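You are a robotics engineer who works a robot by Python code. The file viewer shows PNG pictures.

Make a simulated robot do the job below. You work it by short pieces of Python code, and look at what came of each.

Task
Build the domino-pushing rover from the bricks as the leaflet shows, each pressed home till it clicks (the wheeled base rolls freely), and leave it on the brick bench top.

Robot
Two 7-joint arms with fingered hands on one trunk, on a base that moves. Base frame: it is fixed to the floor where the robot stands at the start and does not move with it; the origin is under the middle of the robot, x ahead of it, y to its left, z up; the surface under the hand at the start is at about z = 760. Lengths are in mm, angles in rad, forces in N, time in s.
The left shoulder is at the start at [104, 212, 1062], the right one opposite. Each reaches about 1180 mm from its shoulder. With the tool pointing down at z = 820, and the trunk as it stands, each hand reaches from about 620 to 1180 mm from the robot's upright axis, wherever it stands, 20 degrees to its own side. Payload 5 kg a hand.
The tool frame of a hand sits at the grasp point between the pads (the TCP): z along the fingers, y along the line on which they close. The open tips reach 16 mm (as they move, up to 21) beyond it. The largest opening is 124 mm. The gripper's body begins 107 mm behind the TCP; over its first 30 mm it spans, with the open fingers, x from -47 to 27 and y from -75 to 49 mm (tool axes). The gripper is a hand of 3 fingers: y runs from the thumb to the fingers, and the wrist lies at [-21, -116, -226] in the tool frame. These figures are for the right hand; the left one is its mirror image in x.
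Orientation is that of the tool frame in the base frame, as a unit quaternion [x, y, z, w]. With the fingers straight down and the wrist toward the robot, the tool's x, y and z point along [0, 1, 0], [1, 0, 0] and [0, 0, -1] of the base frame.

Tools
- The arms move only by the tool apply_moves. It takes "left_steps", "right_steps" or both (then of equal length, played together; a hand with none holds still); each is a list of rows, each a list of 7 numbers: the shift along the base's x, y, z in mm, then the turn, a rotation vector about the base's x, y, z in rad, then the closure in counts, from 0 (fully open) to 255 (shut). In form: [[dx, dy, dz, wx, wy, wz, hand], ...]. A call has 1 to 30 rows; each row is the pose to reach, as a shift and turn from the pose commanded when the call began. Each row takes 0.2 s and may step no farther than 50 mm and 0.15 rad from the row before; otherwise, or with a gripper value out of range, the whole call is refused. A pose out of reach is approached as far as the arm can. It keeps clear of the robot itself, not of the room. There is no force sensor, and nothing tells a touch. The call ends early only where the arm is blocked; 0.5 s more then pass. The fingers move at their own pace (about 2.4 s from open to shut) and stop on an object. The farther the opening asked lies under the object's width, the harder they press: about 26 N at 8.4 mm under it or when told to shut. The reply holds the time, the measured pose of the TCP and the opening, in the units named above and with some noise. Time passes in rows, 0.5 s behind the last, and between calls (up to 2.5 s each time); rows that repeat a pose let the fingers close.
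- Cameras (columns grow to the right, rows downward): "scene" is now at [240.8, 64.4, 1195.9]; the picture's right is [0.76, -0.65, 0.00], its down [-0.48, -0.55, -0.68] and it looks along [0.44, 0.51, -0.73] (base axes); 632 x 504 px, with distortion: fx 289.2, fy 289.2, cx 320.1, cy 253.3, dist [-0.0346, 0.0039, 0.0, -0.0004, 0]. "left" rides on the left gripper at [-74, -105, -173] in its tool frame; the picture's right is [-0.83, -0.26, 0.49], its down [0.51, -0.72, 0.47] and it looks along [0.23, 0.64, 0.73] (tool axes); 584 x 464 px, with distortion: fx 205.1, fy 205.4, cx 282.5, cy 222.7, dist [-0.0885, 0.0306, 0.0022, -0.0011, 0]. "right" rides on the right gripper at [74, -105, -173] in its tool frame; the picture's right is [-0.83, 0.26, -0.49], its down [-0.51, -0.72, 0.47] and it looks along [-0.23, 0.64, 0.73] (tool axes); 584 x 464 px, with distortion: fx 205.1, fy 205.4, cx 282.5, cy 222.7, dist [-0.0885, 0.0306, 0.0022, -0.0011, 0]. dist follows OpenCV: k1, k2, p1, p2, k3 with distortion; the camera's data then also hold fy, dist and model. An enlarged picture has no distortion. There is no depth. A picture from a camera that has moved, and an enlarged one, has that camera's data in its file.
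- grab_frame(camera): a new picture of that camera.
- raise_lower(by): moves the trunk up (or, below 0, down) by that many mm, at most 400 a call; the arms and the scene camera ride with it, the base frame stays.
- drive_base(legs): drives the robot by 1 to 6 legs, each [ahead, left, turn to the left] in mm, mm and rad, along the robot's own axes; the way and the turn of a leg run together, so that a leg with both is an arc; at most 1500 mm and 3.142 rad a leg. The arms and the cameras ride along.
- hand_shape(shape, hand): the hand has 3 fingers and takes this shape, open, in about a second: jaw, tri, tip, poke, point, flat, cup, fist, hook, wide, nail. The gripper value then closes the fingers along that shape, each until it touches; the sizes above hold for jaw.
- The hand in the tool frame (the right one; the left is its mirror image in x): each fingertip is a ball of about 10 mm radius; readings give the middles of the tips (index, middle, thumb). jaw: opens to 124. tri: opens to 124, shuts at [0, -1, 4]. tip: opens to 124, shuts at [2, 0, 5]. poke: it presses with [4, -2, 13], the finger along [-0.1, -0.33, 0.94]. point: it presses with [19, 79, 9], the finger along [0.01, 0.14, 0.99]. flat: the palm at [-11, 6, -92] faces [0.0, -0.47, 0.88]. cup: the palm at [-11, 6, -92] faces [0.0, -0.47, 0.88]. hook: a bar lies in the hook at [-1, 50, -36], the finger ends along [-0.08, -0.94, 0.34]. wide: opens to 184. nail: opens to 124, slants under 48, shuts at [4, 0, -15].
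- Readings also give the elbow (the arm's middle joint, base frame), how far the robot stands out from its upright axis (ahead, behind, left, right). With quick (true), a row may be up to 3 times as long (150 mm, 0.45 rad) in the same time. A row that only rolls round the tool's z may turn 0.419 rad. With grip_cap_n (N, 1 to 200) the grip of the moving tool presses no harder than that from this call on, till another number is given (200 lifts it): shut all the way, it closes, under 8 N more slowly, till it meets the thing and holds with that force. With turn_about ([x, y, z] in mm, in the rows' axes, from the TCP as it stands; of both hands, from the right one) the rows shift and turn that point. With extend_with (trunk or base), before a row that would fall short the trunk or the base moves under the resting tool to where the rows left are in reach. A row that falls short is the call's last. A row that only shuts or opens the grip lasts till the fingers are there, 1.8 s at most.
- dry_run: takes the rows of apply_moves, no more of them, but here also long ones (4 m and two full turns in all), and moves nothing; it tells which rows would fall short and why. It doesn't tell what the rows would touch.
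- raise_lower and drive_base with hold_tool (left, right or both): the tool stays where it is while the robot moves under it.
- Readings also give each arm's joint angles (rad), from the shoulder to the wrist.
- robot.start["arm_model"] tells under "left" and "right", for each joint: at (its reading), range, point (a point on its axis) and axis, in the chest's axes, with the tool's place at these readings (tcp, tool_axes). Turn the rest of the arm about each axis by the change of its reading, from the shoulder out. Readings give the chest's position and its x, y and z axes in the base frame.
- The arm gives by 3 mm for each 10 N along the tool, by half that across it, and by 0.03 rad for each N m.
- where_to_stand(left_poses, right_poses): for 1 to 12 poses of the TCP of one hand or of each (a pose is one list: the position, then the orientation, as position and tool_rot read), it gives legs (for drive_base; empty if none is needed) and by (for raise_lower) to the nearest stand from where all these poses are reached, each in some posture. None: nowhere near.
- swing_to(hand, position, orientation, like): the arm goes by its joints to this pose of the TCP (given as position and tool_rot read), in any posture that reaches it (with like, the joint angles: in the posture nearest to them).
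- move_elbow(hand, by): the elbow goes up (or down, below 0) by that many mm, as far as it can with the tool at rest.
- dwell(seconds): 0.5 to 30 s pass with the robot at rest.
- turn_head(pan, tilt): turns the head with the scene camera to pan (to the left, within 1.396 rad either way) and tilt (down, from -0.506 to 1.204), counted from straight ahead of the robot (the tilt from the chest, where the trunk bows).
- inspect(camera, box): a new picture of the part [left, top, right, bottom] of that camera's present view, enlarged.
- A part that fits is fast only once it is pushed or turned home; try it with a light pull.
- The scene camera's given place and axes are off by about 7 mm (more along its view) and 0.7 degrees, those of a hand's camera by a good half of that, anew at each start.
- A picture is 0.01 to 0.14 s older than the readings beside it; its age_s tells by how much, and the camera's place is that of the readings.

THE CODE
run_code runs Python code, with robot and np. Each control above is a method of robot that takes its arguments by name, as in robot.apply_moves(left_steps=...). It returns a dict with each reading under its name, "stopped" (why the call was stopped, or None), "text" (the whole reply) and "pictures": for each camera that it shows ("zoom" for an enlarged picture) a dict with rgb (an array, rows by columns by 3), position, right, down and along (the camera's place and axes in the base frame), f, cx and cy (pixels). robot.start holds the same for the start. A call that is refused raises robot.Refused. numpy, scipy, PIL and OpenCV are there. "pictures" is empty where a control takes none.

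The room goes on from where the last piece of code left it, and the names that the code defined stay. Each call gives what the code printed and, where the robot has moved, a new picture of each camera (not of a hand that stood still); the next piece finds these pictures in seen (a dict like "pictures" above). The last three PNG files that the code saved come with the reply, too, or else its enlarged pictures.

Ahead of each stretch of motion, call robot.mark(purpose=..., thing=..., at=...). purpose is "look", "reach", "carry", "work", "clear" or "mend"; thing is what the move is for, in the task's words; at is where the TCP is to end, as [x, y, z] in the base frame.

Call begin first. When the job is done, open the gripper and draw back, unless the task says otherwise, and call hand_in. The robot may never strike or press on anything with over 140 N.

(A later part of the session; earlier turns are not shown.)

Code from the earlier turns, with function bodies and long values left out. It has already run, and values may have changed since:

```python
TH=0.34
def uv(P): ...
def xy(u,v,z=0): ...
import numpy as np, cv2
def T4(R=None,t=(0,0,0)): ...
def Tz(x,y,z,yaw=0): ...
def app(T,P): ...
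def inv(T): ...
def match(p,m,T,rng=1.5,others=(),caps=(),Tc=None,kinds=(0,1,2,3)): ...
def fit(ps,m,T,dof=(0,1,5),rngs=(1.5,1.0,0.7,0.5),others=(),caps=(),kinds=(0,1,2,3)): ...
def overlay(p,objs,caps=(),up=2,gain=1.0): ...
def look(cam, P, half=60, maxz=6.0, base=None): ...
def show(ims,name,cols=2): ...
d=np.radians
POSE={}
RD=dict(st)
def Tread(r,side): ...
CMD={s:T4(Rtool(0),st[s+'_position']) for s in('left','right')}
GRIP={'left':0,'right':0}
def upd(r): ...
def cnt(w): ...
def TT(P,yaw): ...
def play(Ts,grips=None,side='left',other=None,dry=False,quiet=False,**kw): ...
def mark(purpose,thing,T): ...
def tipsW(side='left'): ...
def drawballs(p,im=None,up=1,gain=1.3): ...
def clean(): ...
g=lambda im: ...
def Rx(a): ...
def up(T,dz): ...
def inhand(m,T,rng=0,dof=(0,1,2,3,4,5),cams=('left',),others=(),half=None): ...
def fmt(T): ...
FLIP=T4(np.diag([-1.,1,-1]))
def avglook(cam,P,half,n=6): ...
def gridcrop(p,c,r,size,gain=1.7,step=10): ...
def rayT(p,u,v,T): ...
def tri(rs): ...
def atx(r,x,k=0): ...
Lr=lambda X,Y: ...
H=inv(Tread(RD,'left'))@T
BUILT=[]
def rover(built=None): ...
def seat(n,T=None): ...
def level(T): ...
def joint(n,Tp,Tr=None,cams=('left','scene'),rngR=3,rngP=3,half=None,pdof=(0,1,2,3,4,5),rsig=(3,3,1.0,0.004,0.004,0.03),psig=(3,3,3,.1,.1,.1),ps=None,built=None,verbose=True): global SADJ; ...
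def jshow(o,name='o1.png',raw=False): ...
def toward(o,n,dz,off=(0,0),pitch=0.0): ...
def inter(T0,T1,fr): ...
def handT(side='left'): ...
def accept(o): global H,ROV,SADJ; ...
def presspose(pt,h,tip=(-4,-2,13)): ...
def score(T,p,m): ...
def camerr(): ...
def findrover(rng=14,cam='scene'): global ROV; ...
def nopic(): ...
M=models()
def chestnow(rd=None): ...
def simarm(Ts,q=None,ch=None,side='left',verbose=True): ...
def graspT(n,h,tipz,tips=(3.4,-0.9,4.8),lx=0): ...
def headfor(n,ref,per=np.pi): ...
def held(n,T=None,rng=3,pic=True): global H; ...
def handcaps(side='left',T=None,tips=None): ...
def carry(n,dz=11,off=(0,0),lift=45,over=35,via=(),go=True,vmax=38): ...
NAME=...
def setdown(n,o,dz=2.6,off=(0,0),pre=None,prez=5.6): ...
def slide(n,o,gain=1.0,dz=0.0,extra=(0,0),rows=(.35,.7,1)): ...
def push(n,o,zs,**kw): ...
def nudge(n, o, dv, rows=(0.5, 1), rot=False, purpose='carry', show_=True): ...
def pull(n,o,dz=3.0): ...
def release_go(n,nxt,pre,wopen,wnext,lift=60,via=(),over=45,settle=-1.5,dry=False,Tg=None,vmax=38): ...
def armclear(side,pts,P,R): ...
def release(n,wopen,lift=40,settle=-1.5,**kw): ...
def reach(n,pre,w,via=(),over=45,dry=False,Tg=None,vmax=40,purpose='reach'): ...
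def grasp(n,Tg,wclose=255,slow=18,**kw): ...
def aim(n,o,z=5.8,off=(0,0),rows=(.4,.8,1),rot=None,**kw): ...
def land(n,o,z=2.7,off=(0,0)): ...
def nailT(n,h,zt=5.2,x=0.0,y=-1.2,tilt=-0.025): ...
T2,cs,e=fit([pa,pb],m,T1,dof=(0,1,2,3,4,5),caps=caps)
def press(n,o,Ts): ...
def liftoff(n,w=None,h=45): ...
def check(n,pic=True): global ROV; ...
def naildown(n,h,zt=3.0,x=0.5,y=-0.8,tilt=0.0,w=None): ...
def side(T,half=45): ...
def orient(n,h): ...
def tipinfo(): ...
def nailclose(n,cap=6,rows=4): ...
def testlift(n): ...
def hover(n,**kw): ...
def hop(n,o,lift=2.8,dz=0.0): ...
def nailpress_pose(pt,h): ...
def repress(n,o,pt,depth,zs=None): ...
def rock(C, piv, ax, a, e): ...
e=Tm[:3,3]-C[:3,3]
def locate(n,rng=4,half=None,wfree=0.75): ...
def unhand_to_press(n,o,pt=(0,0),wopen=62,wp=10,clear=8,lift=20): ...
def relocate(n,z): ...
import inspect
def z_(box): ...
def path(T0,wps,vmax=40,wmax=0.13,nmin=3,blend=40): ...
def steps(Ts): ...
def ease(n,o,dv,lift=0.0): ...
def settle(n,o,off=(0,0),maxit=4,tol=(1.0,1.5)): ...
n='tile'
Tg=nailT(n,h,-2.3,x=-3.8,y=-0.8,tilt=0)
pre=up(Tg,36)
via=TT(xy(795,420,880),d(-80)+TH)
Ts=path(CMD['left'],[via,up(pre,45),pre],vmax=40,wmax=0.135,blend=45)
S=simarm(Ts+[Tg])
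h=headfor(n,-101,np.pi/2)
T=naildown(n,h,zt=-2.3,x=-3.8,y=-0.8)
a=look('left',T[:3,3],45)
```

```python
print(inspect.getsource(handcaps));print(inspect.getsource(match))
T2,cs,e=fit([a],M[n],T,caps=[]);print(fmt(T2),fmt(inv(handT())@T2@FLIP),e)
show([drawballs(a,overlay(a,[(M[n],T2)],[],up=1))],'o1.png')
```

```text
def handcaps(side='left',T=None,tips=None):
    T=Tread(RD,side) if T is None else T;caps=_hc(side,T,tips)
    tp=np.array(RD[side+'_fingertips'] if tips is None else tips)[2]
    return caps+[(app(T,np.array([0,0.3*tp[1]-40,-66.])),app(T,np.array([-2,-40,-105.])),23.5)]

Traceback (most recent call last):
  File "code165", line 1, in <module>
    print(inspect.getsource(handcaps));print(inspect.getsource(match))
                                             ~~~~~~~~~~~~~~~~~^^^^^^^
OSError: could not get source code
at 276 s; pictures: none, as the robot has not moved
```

```python
T2,cs,e=fit([a],M[n],T,caps=[]);print(fmt(T2),fmt(inv(handT())@T2@FLIP),e)
caps=handcaps();Tm=Tread(RD,'left');print([(np.round(app(inv(Tm),c[0]),0).tolist(),np.round(app(inv(Tm),c[1]),0).tolist(),c[2]) for c in caps])
show([drawballs(a,overlay(a,[(M[n],T2)],[],up=1))],'o1.png')
```

```text
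[645.02 534.3  758.06] rv [ 0.0145 -0.0296 -2.9904] [-4.05 -0.76 -0.76] rv [-0.0215  0.0009  0.003 ] [(0.04, 0.8)]
[([-4.0, 28.0, -15.0], [-4.0, 43.0, -30.0], 10.8), ([-4.0, 43.0, -30.0], [-7.0, 43.0, -30.0], 12.5), ([-4.0, 43.0, -30.0], [-4.0, 49.0, -56.0], 12.0), ([-4.0, 49.0, -56.0], [-4.0, 32.0, -100.0], 14), ([13.0, 19.0, -47.0], [13.0, -3.0, -57.0], 12.0), ([13.0, 19.0, -47.0], [14.0, 45.0, -70.0], 13.0), ([-2.0, -28.0, -17.0], [-2.0, -55.0, -25.0], 11.0), ([-5.0, -55.0, -25.0], [1.0, -55.0, -25.0], 13.5), ([-2.0, -55.0, -25.0], [2.0, -57.0, -58.0], 12.5), ([2.0, -57.0, -58.0], [2.0, -55.0, -66.0], 17), ([2.0, -53.0, -80.0], [4.0, -42.0, -105.0], 22), ([-0.0, -30.0, -120.0], [-0.0, 25.0, -100.0], 26), ([-0.0, -48.0, -66.0], [-2.0, -40.0, -105.0], 23.5)]
at 276 s; pictures: o1.png
```

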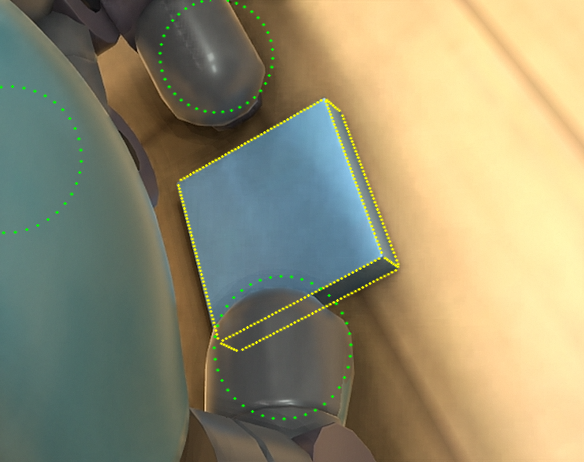

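```python
C=up(CMD['left'],-0.8);play([C]*4,255,grip_cap_n=6);T=held(n,T,pic=False,rng=5);tipinfo()
T=testlift(n);a=look('left',T[:3,3],45);show([a['rgb'],drawballs(a,overlay(a,[(M[n],T)],handcaps(),up=1))],'o1.png')
```

```text
left t 277.7 pos [646.9, 533.6, 757.9] uv [788. 287.] err [-0.3 -1.1  1. ] [ 0.002 -0.004 -0.001] w 23.4 tips [[-5.4, 21.0, -14.2], [13.6, -3.7, -68.3], [-3.3, -25.1, -16.1]] elb [595. 748.] 1108.9 q [-0.403, 1.806, 0.803, 1.946, 2.126, -0.834, -0.976]  
tile world [644.45 534.91 758.33] rv [ 0.0158 -0.0261 -3.0099] in hand [-4.43 -1.46 -1.27] rv [-0.0197  0.0017  0.0224] [(0.04, 0.98)]
index, thumb on part [[0.4, 22.7, 12.5], [-0.6, -23.4, 15.3]]
left t 279.0 pos [646.2, 536.6, 773.2] uv [788. 290.] err [-1.   1.9  0.3] [ 0.002 -0.006  0.001] w 23.4 tips [[-5.4, 21.0, -14.2], [12.8, -3.0, -71.0], [-3.3, -25.1, -16.1]] elb [589. 757.] 1109.1 q [-0.375, 1.796, 0.808, 1.951, 2.124, -0.864, -0.96]  
tile world [641.3  536.31 775.2 ] rv [ 0.0756 -0.0096 -3.0037] in hand [-4.61 -2.15 -2.09] rv [-0.0111  0.0425  0.0179] [(0.03, 1.0)]
index, thumb on part [[-0.1, 23.3, 11.9], [-1.5, -22.8, 14.2]]
at 279 s; pictures: scene, left, o1.png
```

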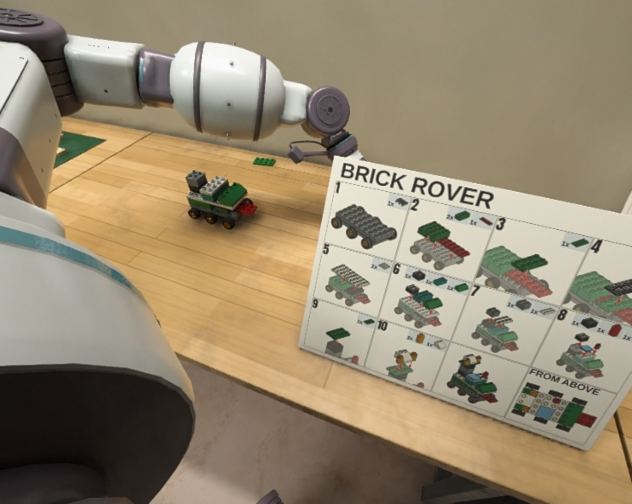

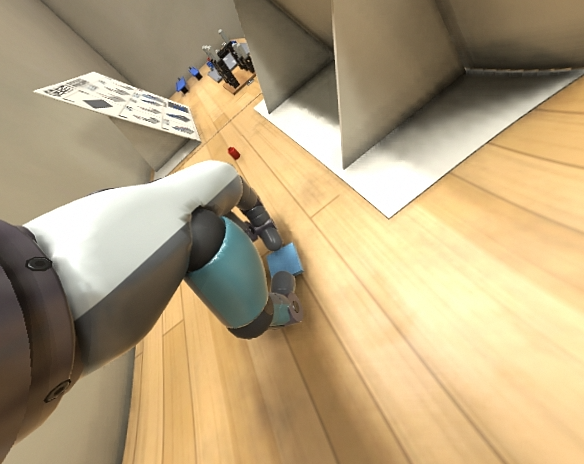

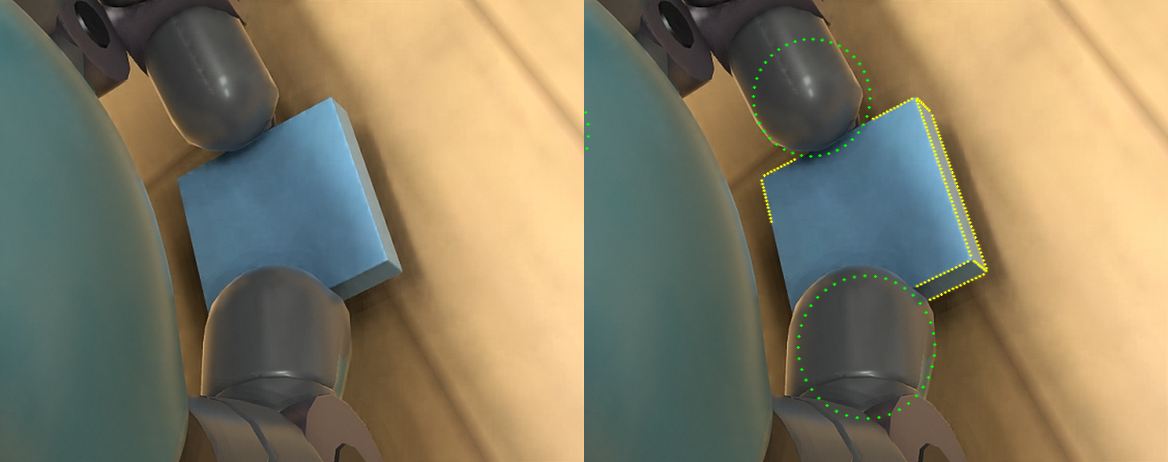

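```python
hov=seat(n)@T4(None,(0,0,9))@inv(H);C=CMD['left']
via=TT(xy(792,420,872),d(-78)+TH)
Ts=path(C,[up(C,60),via,up(hov,27),hov],vmax=29,wmax=0.125,blend=45);Ts=Ts[:-1]+inter(Ts[-2],Ts[-1],[.7,1]);steps(Ts);S=simarm(Ts)
for T_ in Ts[::2]:print(np.round(uv((T_@H)[:3,3])),round((T_@H)[2,3]),end='; ')
mark('carry',NAME[n],hov);play(Ts);o=joint(n,handT()@H,rngR=4);accept(o);jshow(o);print(fmt(H@FLIP))
```

```text
max step 28.3 0.122 rows 22
sim: end elbow [268. 851.] 876 lowest elbow over bench 906 leaflet clear 105 err 0.0 q [-0.22  0.89  1.28  2.3   1.13 -1.48  0.52]
[784. 291.] 782; [784. 297.] 828; [785. 342.] 850; [786. 395.] 866; [781. 441.] 874; [770. 479.] 875; [760. 517.] 876; [749. 555.] 877; [739. 593.] 878; [730. 629.] 876; [729. 632.] 854; left t 283.8 pos [476.9, 843.2, 850.2] uv [731. 636.] err [-0.6 -0.4  0.3] [ 0.001  0.004 -0.003] w 23.4 tips [[-5.4, 21.0, -14.2], [12.8, -3.0, -71.0], [-2.1, -25.3, -16.1]] elb [266. 852.] 875.0 q [-0.215, 0.895, 1.279, 2.293, 1.134, -1.487, 0.513]  
tile off seat [-0.53 -0.56  7.8 ] rv [-0.0092  0.0908 -0.0259] sd [0.1  0.15 0.17]
  rover moved [-0.98  0.14  0.35] [ 0.0015 -0.0005  0.0025] sa [ 0.4 -0.6  1.2] [('lR', 1771, 0.98, 0.1), ('lP', 139, 0.99, 0.04), ('sR', 3137, 0.96, 0.16), ('sP', 164, 0.99, 0.11)]
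[-3.72 -2.03 -1.23] rv [-0.0077  0.1327  0.0398]
at 284 s; pictures: scene, left, o1.png
```

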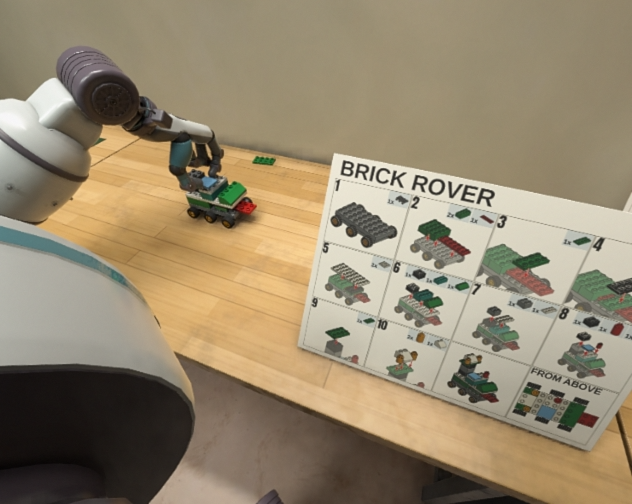

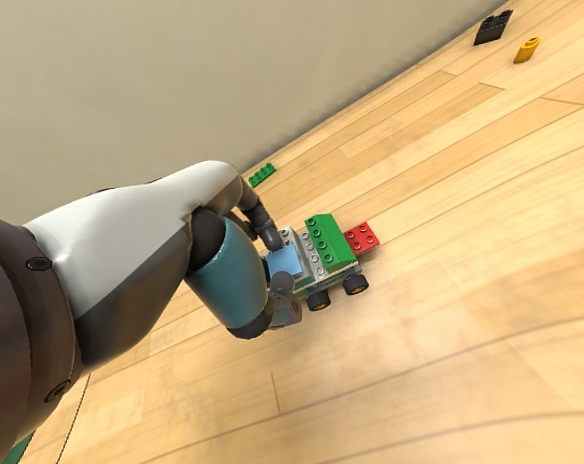

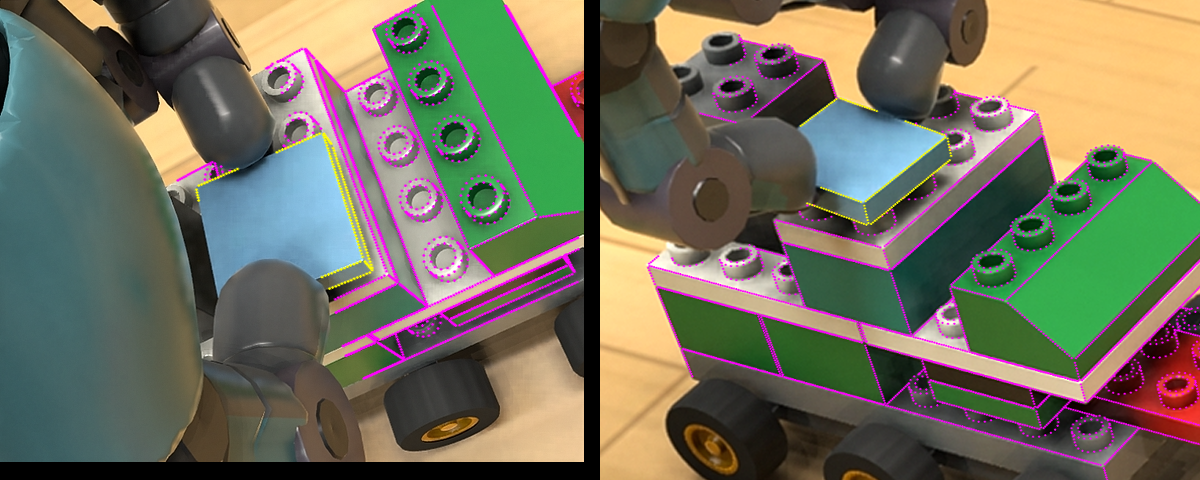

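```python
o=settle(n,o)
```

```text
left t 284.9 pos [477.8, 842.5, 847.3] uv [731. 635.] err [-0.4 -0.7 -0.5] [0.001 0.004 0.001] w 23.4 tips [[-5.4, 21.0, -14.2], [12.8, -3.0, -71.0], [-2.1, -25.3, -16.1]] elb [256. 848.] 864.7 q [-0.201, 0.864, 1.279, 2.274, 1.176, -1.454, 0.538]  
tile off seat [0.04 0.23 6.62] rv [0.0019 0.0056 0.0034] sd [0.1  0.15 0.16]
  rover moved [-0.49 -0.3   0.82] [ 0.0009 -0.001  -0.0024] sa [-0.  -0.2  2. ] [('lR', 1648, 0.97, 0.1), ('lP', 126, 0.98, 0.05), ('sR', 3063, 0.96, 0.16), ('sP', 152, 0.98, 0.12)]
{'cmd': array([ 0.53,  0.56, -1.9 ]), 'act': array([ 0.56,  0.8 , -1.18]), 'dread': array([ 0.32,  0.05, -0.77]), 'rot': True}
left t 285.8 pos [476.7, 842.0, 844.8] uv [730. 635.] err [-1.3 -1.2  0.9] [0.004 0.001 0.001] w 23.6 tips [[-3.9, 21.4, -13.6], [12.8, -3.0, -71.0], [-2.9, -23.6, -15.7]] elb [257. 845.] 864.2 q [-0.201, 0.859, 1.272, 2.276, 1.169, -1.447, 0.536]  
tile off seat [ 0.05 -0.05  3.59] rv [-0.004  -0.0148  0.0034] sd [0.1  0.16 0.16]
  rover moved [ 1.76  1.16 -0.97] [ 0.0021 -0.0007 -0.0019] sa [ 1.5 -1.5  1.3] [('lR', 1637, 0.97, 0.1), ('lP', 134, 1.0, 0.05), ('sR', 3024, 0.95, 0.15), ('sP', 152, 0.98, 0.11)]
{'cmd': array([-0.04, -0.23, -3.92]), 'act': array([ 0.02, -0.28, -3.03]), 'land': True}
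at 286 s; pictures: scene, left, o1.png
```

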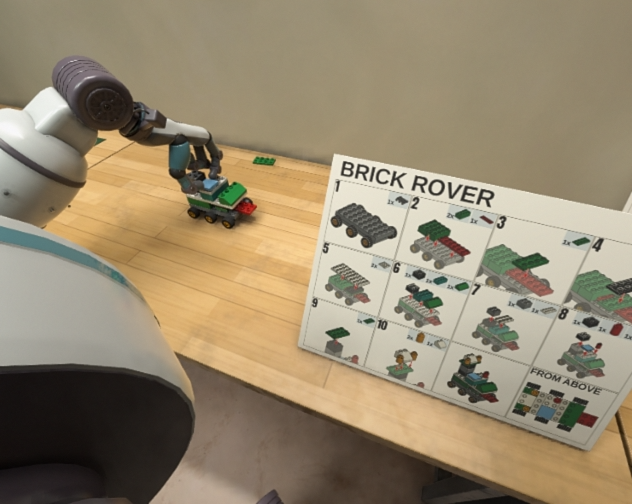

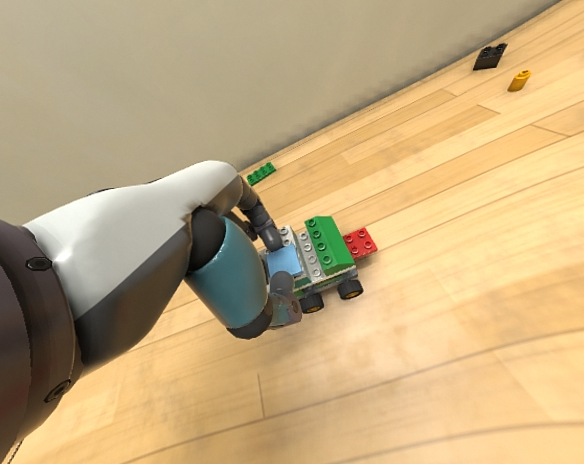

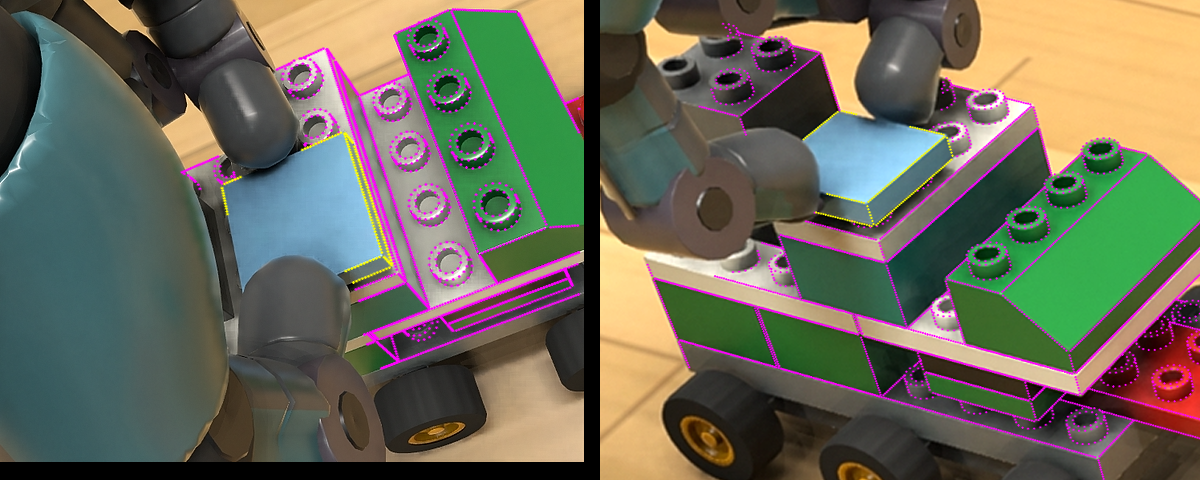

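```python
Tp0,o=unhand_to_press(n,o,pt=(0,0),wopen=31,wp=3,clear=8,lift=17);jshow(o,raw=True);print('tips on seat',np.round(app(inv(seat(n)),tipsW()),1).tolist(), np.round(Tp0[:3,3]-CMD['left'][:3,3],1))
```

```text
left t 287.9 pos [476.2, 842.8, 856.2] uv [730. 636.] err [-1.2 -0.2  0.3] [0.006 0.001 0.004] w 5.7 tips [[-5.9, 12.0, -13.9], [13.1, -3.7, -57.0], [-3.2, -13.6, -15.9]] elb [270. 850.] 882.3 q [-0.23, 0.906, 1.29, 2.313, 1.108, -1.491, 0.506]  
rover moved [-0.  0.  0.] 0.0009 [(0.16, 0.96)]
tile off seat [ 0.07 -0.04  3.64] rv [-0.0108 -0.0135  0.0018] sd [0.11 0.17 0.19]
  rover moved [-1.4  -0.73  0.17] [0.0011 0.0008 0.0006] sa [ 0.5 -0.2  1.3] [('lR', 1779, 0.98, 0.08), ('lP', 128, 0.98, 0.04), ('sR', 3129, 0.96, 0.15), ('sP', 183, 0.98, 0.13)]
tips on seat [[2.9, 12.3, 26.5], [-15.8, -3.5, 69.7], [0.3, -13.3, 28.5]] [-1.1  1.1 -7.8]
at 288 s; pictures: scene, left, o1.png
```

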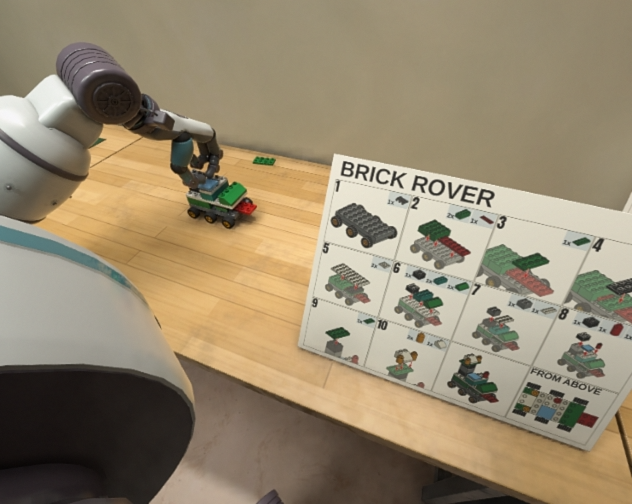

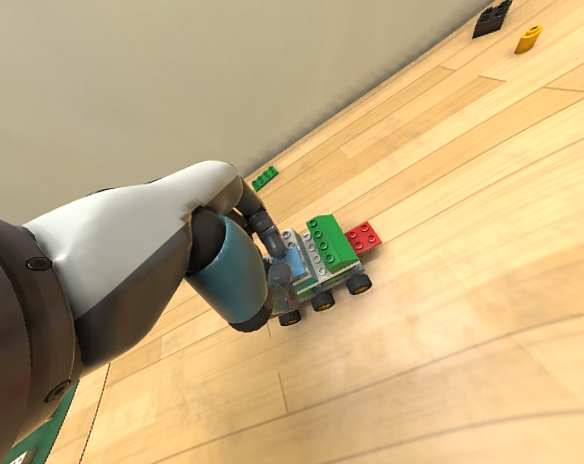

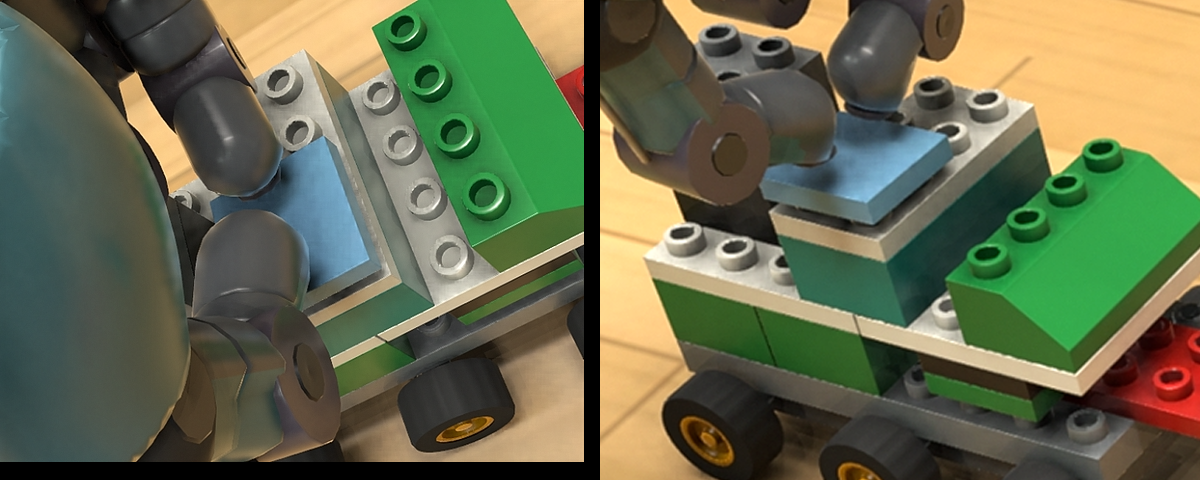

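```python
Tp0=Tp0@Rx(-0.05);o=press(n,o,[up(Tp0,z) for z in(4,0,-4,-9,-13,-16,-18)])
```

```text
left t 289.8 pos [478.1, 841.6, 841.0] uv [731. 634.] err [ 1.8 -2.6 10.9] [ 0.    -0.006  0.002] w 5.4 tips [[-6.3, 8.8, -18.8], [13.0, -5.6, -59.5], [-2.6, -9.1, -20.3]] elb [251. 846.] 868.6 q [-0.223, 0.853, 1.251, 2.334, 1.052, -1.419, 0.494]  
tile off seat [ 0.02  0.2  -0.24] rv [0.0099 0.0059 0.0008] sd [0.18 0.25 0.4 ]
  rover moved [ 2.37 -0.94 -0.22] [ 0.0028 -0.0004 -0.0026] sa [-0.6  0.1  1. ] [('lR', 1623, 0.98, 0.08), ('lP', 67, 1.0, 0.02), ('sR', 2987, 0.95, 0.17), ('sP', 77, 0.97, 0.07)]
cam-based err [-0.4  -1.36 10.49]
tips on seat [[2.6, 10.4, 16.9], [-16.7, -6.3, 56.7], [-1.0, -7.5, 17.4]]
at 290 s; pictures: scene, left, o1.png
```

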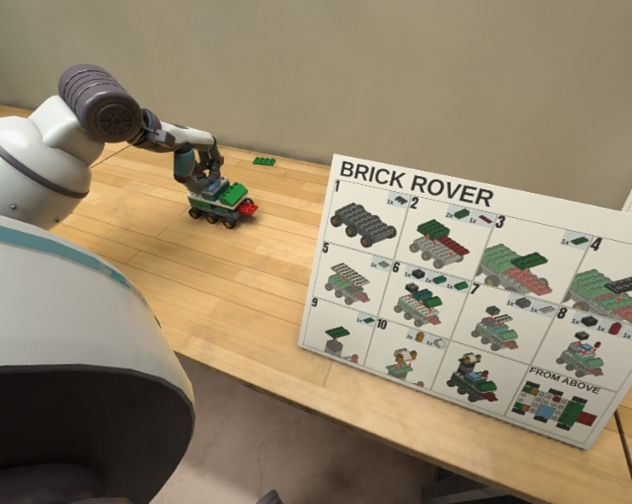

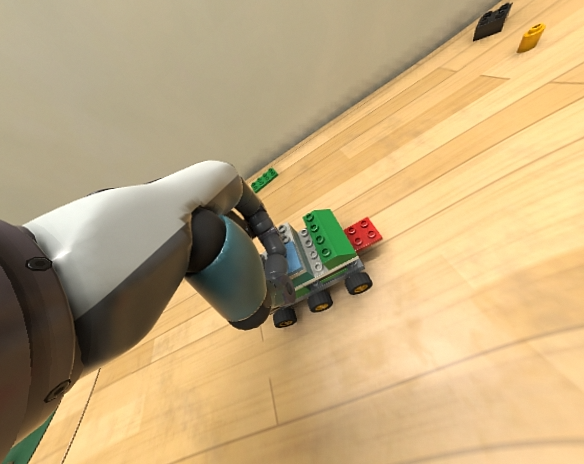

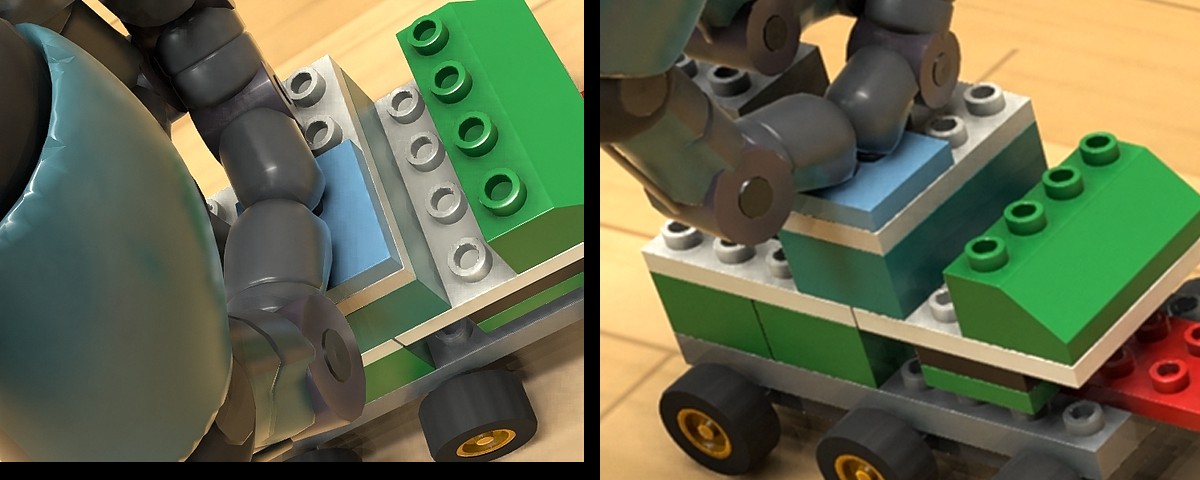

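```python
liftoff(n,30,h=52);o=check(n);BUILT.append(n)
n='rr'
for hd in(-100,-85):
    h=d(hd)+TH
    Tg=graspT(n,h,14.5,tips=(-2,-0.8,4.8));pre=up(Tg,38)
    via=TT(xy(815,380,885),d(-70)+TH)
    Ts=path(CMD['left'],[via,up(pre,50),pre],vmax=42,wmax=0.135,blend=45);steps(Ts);S=simarm(Ts+[Tg])
    for s,T_ in list(zip(S,Ts+[Tg]))[::3]:print(np.round(uv(T_[:3,3])),round(T_[2,3]),np.round(s[0],2),np.round(uv(s[1][3])),round(s[1][3][2]),round(s[2],1),round(s[3]))
    play(Ts+[Tg],dry=True)
print(M['rr'])
```

```text
rover moved [-2.1 -0.1  0. ] 0.0023 [(0.17, 0.97)]
tile off seat [-0.03  0.01  0.12] rv [0.0075 0.0103 0.0023] sd [0.09 0.11 0.14]
  rover moved [ 0.   -0.    0.01] [ 0.0011 -0.0007 -0.    ] sa [-0.1  0.7  1.2] [('lR', 2187, 0.98, 0.08), ('lP', 189, 0.99, 0.06), ('sR', 3497, 0.97, 0.16), ('sP', 238, 0.99, 0.16)]
max step 41.2 0.132 rows 21
sim: end elbow [710. 535.] 1156 lowest elbow over bench 917 leaflet clear 49 err 0.0 q [-0.59  2.33  1.01  1.81  2.07 -0.62 -0.56]
[733. 630.] 893 [-0.21  0.93  1.35  2.32  1.15 -1.51  0.48] [281. 855.] 887 0.0 216
[759. 551.] 890 [-0.19  1.06  1.24  2.27  1.32 -1.38  0.28] [337. 859.] 917 0.0 182
[787. 465.] 888 [-0.16  1.26  1.1   2.17  1.52 -1.24  0.01] [414. 853.] 970 0.0 149
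[811. 376.] 885 [-0.17  1.52  0.96  2.05  1.78 -1.09 -0.3 ] [500. 822.] 1049 0.0 119
[800. 257.] 879 [-0.24  1.79  0.91  2.03  1.91 -0.89 -0.36] [580. 758.] 1127 0.0 54
[786. 134.] 873 [-0.36  2.07  0.96  1.95  2.03 -0.77 -0.43] [651. 656.] 1178 0.0 50
[772.  24.] 855 [-0.49  2.31  1.04  1.82  2.12 -0.72 -0.54] [698. 549.] 1187 0.0 51
[772.  22.] 779 [-0.59  2.33  1.01  1.81  2.07 -0.62 -0.56] [710. 535.] 1156 0.0 69
22 rows: every row is in reach
left fingertips at the last pose, as now bent (base frame): [[720.0, 252.0, 792.0], [732.0, 284.0, 836.0], [713.0, 303.0, 795.0]]
max step 41.2 0.132 rows 21
sim: end elbow [704. 539.] 1178 lowest elbow over bench 917 leaflet clear 24 err 0.0 q [-0.52  2.33  0.92  1.9   1.76 -0.51 -0.04]
[733. 630.] 893 [-0.21  0.93  1.35  2.32  1.15 -1.51  0.48] [281. 855.] 887 0.0 216
[759. 551.] 890 [-0.19  1.06  1.24  2.27  1.32 -1.38  0.28] [337. 859.] 917 0.0 182
[787. 465.] 888 [-0.16  1.26  1.1   2.17  1.52 -1.24  0.01] [414. 853.] 970 0.0 149
[811. 377.] 885 [-0.17  1.51  0.96  2.05  1.77 -1.08 -0.29] [499. 823.] 1048 0.0 118
[800. 257.] 879 [-0.24  1.78  0.91  2.06  1.82 -0.88 -0.22] [576. 762.] 1124 0.0 45
[786. 135.] 873 [-0.33  2.06  0.93  2.01  1.84 -0.72 -0.12] [645. 664.] 1182 0.0 33
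[773.  24.] 855 [-0.43  2.3   0.98  1.91  1.86 -0.62 -0.08] [690. 557.] 1204 0.0 24
[772.  22.] 779 [-0.52  2.33  0.92  1.9   1.76 -0.51 -0.04] [704. 539.] 1178 0.0 51
22 rows: every row is in reach
left fingertips at the last pose, as now bent (base frame): [[727.0, 254.0, 792.0], [730.0, 287.0, 836.0], [707.0, 301.0, 795.0]]
{'kind': 'round', 'nx': 1, 'ny': 1, 'h': 19.2, 'polys': [], 'edges': [], 'cyls': [(array([0., 0., 0.]), array([0., 0., 1.]), 7.7, 19.2, True), (array([ 0. ,  0. , 19.2]), array([0., 0., 1.]), 4.6, 4.2, True)], 'circ': [(array([0., 0., 0.]), array([0., 0., 1.]), 7.7), (array([ 0. ,  0. , 19.2]), array([0., 0., 1.]), 7.7), (array([ 0. ,  0. , 19.2]), array([0., 0., 1.]), 4.6), (array([ 0. ,  0. , 23.4]), array([0., 0., 1.]), 4.6), (array([ 0. ,  0. , 23.4]), array([0., 0., 1.]), 3.0)], 'studs': [(0.0, 0.0)]}
at 292 s; pictures: scene, left, o1.png
```

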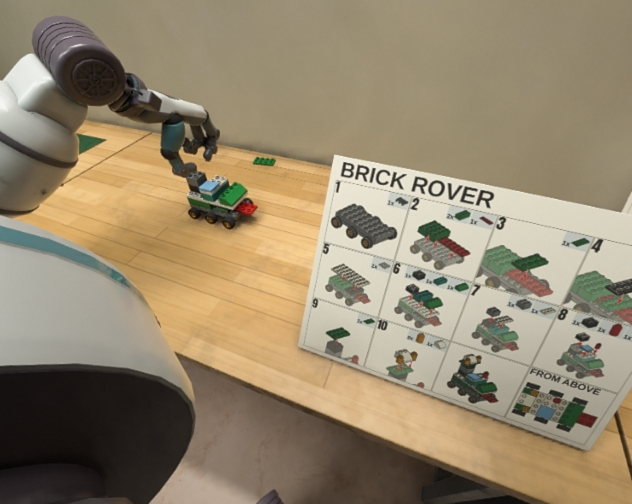

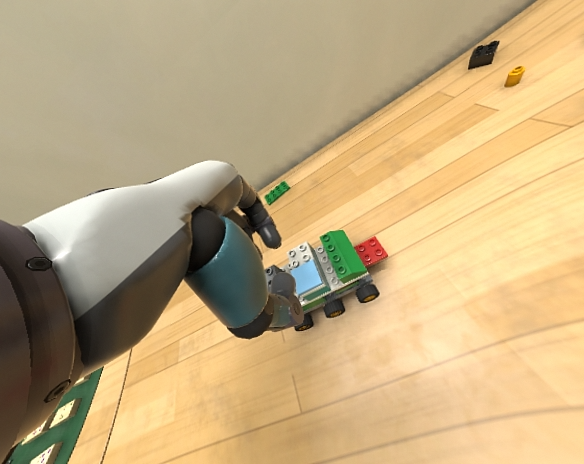

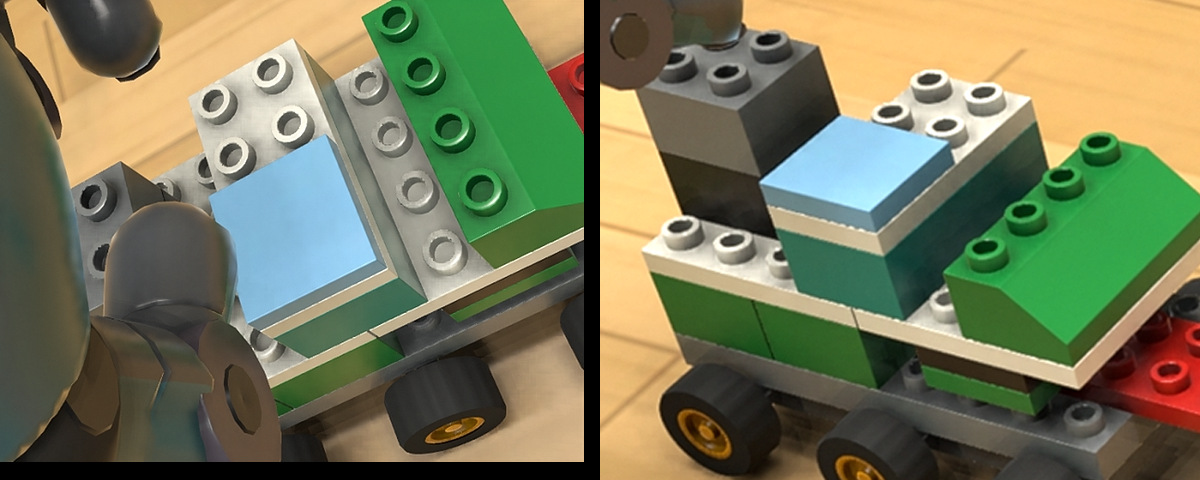

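```python
h=d(-106)+TH;orient(n,h)
Tg=graspT(n,h,14.5,tips=(-2,-0.8,4.8));pre=up(Tg,38)
vias=[TT(xy(822,380,880),d(-72)+TH),TT(xy(808,120,845),d(-100)+TH)]
Ts=path(CMD['left'],vias+[pre],vmax=42,wmax=0.135,blend=60);steps(Ts);S=simarm(Ts+[Tg])
r=play(Ts+[Tg],dry=True)
if 'every row' in r['text'] and min(s[3] for s in S)>50:
    mark('reach',NAME[n],Tg);r=robot.hand_shape(shape='tip',hand='left');upd(r);GRIP['left']=0
    play(Ts,cnt(32));locate(n,half=36)
```

```text
max step 41.9 0.135 rows 20
sim: end elbow [712. 528.] 1156 lowest elbow over bench 917 leaflet clear 69 err 0.0 q [-0.59  2.34  1.    1.78  2.19 -0.67 -0.75]
21 rows: every row is in reach
left fingertips at the last pose, as now bent (base frame): [[718.0, 252.0, 792.0], [733.0, 282.0, 836.0], [715.0, 303.0, 795.0]]
left t 297.3 pos [720.6, 277.6, 816.7] uv [772.  21.] err [ 0.1 -0.  -0.6] [ 0.008 -0.002  0.003] w 32.7 tips [[-2.1, 24.6, 4.5], [13.3, -3.6, -56.5], [0.8, -27.1, 3.5]] elb [706. 532.] 1175.7 q [-0.534, 2.337, 1.016, 1.787, 2.206, -0.717, -0.723]  
rr shift [-1.  -0.2] 0.0 [(0.11, 0.96)] free z -0.8
at 297 s; pictures: scene, left, o1.png
```

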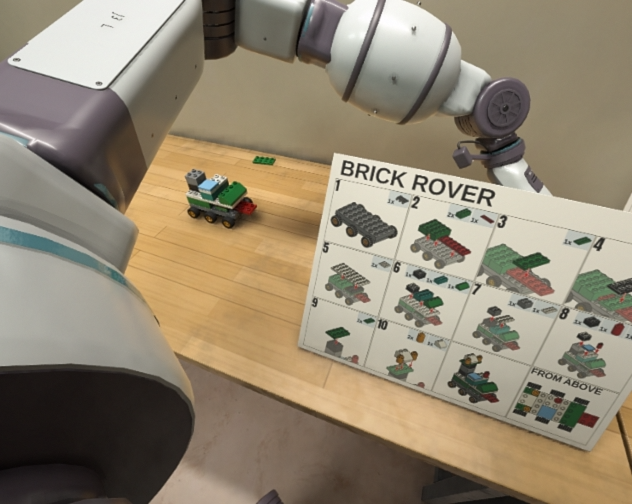

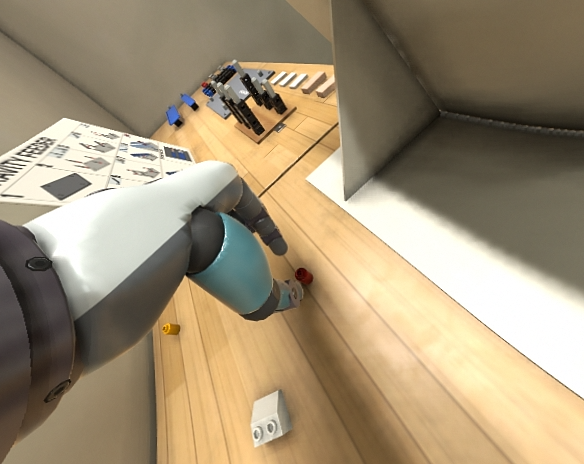

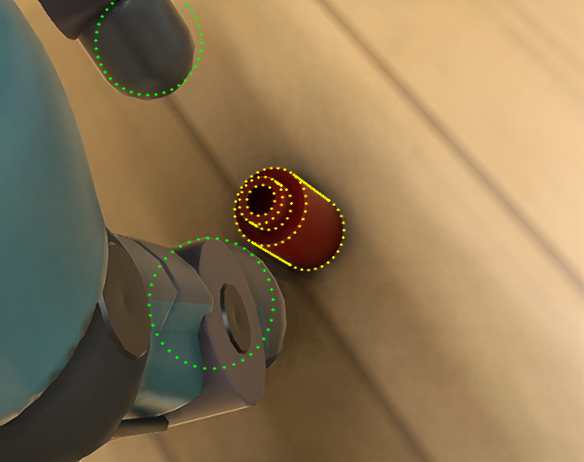

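```python
Tg=graspT(n,h,15.3,tips=(-1.6,-1.2,4.8));mark('reach',NAME[n],Tg)
play(path(CMD['left'],[up(Tg,18),Tg],vmax=22,blend=10));camerr()
def heldr(n,T,rng=3,dof=(0,1),half=30):
    global H
    T,ps,e=inhand(M[n],T,rng,dof=dof,half=half);H=inv(handT())@T;print(n,'world',fmt(T),'in hand',fmt(H@FLIP),e);tipinfo()
    show([ps[0]['rgb'],drawballs(ps[0],overlay(ps[0],[(M[n],T)],handcaps(),up=1))],'o1.png');return T
T=heldr(n,POSE[n])
```

```text
left t 298.6 pos [716.8, 277.0, 779.1] uv [768.  22.] err [-2.3 -0.  -1. ] [0.004 0.    0.001] w 32.7 tips [[-2.1, 24.6, 4.5], [13.3, -3.6, -56.5], [0.8, -27.1, 3.5]] elb [711. 525.] 1157.8 q [-0.581, 2.342, 0.998, 1.789, 2.18, -0.667, -0.735]  
cam-based err [-0.46  1.65 -0.49]
rr world [717.73 278.64 760.  ] rv [-0.     -0.     -3.0808] in hand [-0.95  0.1  19.61] rv [-0.0071 -0.0006  0.0029] [(0.11, 0.98)]
index, thumb on part [[1.1, 24.6, 14.9], [-1.7, -27.1, 16.3]]
at 299 s; pictures: scene, left, o1.png
```

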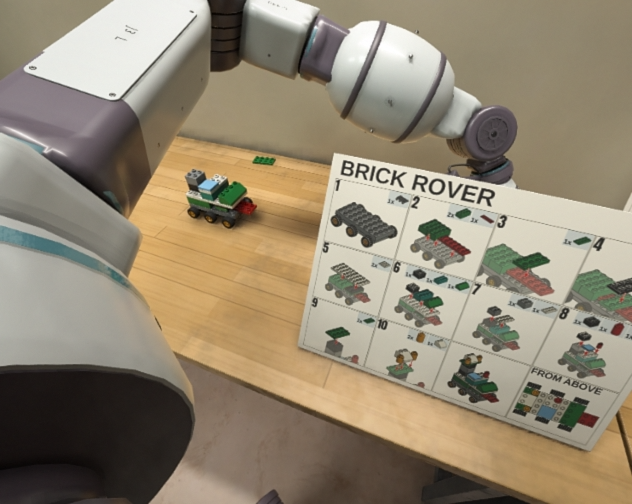

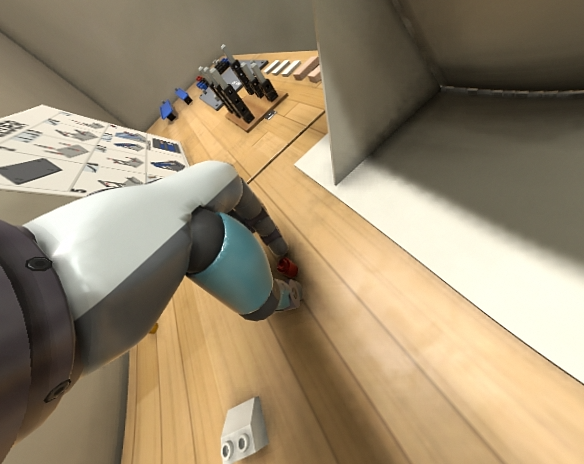

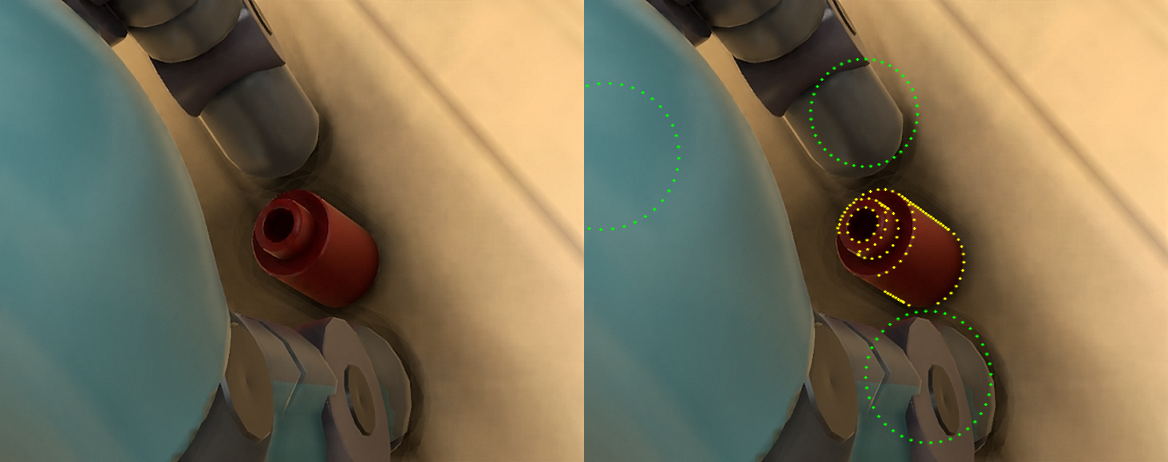

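```python
C=CMD['left']@T4(None,(0,1.4,0));play([C,C],[GRIP['left'],255],grip_cap_n=14);T=heldr(n,T,dof=(0,1,3,4))
```

```text
left t 300.4 pos [719.2, 274.8, 778.9] uv [770.  19.] err [-0.  -0.8 -1.2] [0.004 0.    0.001] w 12.0 tips [[-3.7, 14.5, 4.8], [13.4, -4.4, -63.7], [0.0, -16.3, 3.1]] elb [712. 526.] 1157.6 q [-0.581, 2.347, 0.998, 1.785, 2.18, -0.665, -0.731]  
rr world [717.44 276.48 760.  ] rv [-0.0212  0.0157 -3.0807] in hand [-1.98 -0.33 19.43] rv [ 0.0029 -0.0152  0.0036] [(0.06, 0.99)]
index, thumb on part [[1.9, 14.8, 14.6], [-1.7, -16.0, 16.3]]
at 300 s; pictures: scene, left, o1.png
```

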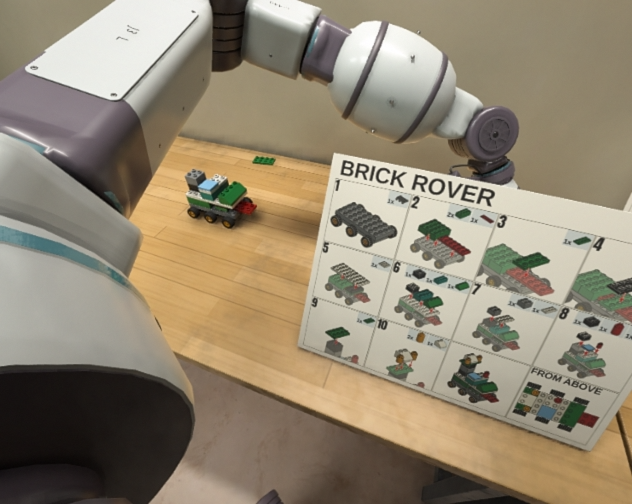

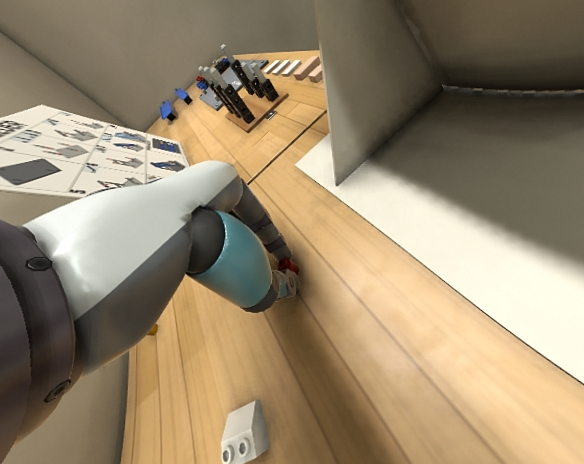

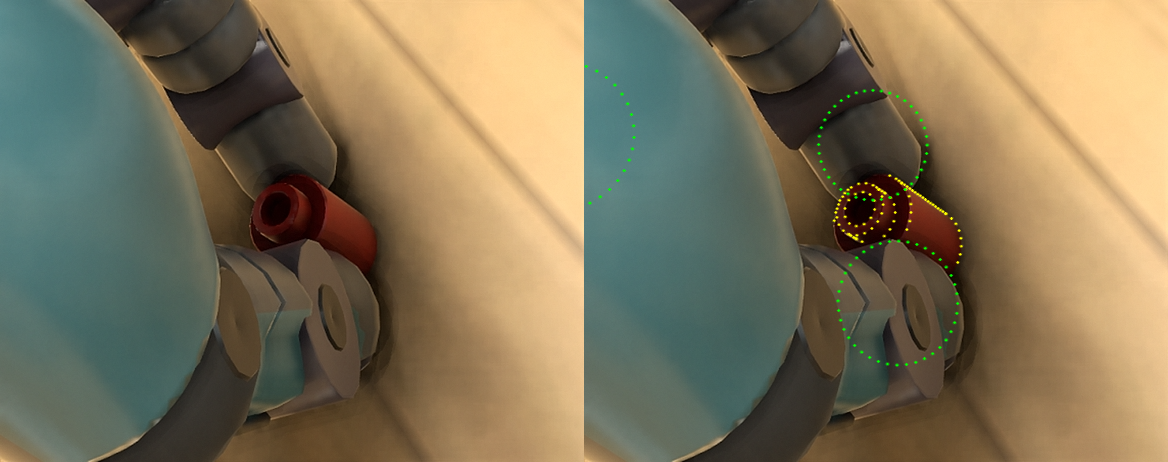

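```python
H=H@Tz(0,0,0,d(45))
hov=seat(n)@T4(None,(0,0,9))@inv(H);C=CMD['left'];print(np.degrees(np.arctan2(hov[1,1],hov[0,1])-TH))
vias=[T4(None,xy(8,15,0)-xy(0,0,0))@up(C,55),TT(xy(808,140,850),d(-100)+TH),TT(xy(820,400,885),d(-74)+TH)]
Ts=path(C,vias+[up(hov,27),hov],vmax=40,wmax=0.13,blend=45);Ts=Ts[:-1]+inter(Ts[-2],Ts[-1],[.7,1]);steps(Ts);S=simarm(Ts)
for T_ in Ts[::2]:print(np.round(uv((T_@H)[:3,3])),round((T_@H)[2,3]),end='; ')
assert min(s[3] for s in S)>50
mark('carry',NAME[n],hov);play(Ts);o=joint(n,handT()@H,rngR=4,half=50);accept(o);jshow(o);print(fmt(H@Tz(0,0,0,-d(45))@FLIP))
```

```text
-46.388664494120775
max step 38.2 0.08 rows 21
sim: end elbow [333. 852.] 892 lowest elbow over bench 892 leaflet clear 73 err 0.0 q [-0.11  1.02  1.23  2.03  1.58 -1.46 -0.34]
[770.  23.] 770; [782.  55.] 818; [801. 128.] 829; [809. 202.] 839; [812. 278.] 849; [816. 353.] 859; [811. 428.] 867; [796. 502.] 872; [779. 577.] 877; [769. 624.] 862; [769. 624.] 853; left t 305.1 pos [516.4, 845.4, 871.3] uv [769. 625.] err [-1.6 -0.4 -0.7] [ 0.001  0.003 -0.003] w 11.4 tips [[-4.1, 13.3, 5.1], [12.7, -2.5, -71.1], [-1.6, -15.9, 3.0]] elb [326. 857.] 902.0 q [-0.154, 1.023, 1.248, 2.037, 1.59, -1.435, -0.344]  
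rr off seat [-1.13 -3.64 10.59] rv [-0.0026  0.0186 -0.0011] sd [0.14 0.25 0.21]
  rover moved [ 1.22 -0.93 -0.49] [0.0001 0.0011 0.0005] sa [-0.4 -0.8  0.7] [('lR', 899, 0.96, 0.1), ('lP', 75, 0.97, 0.06), ('sR', 3758, 0.96, 0.16), ('sP', 65, 0.9, 0.2)]
[-3.09 -1.01 17.81] rv [ 0.0148 -0.0038  0.0037]
at 305 s; pictures: scene, left, o1.png
```

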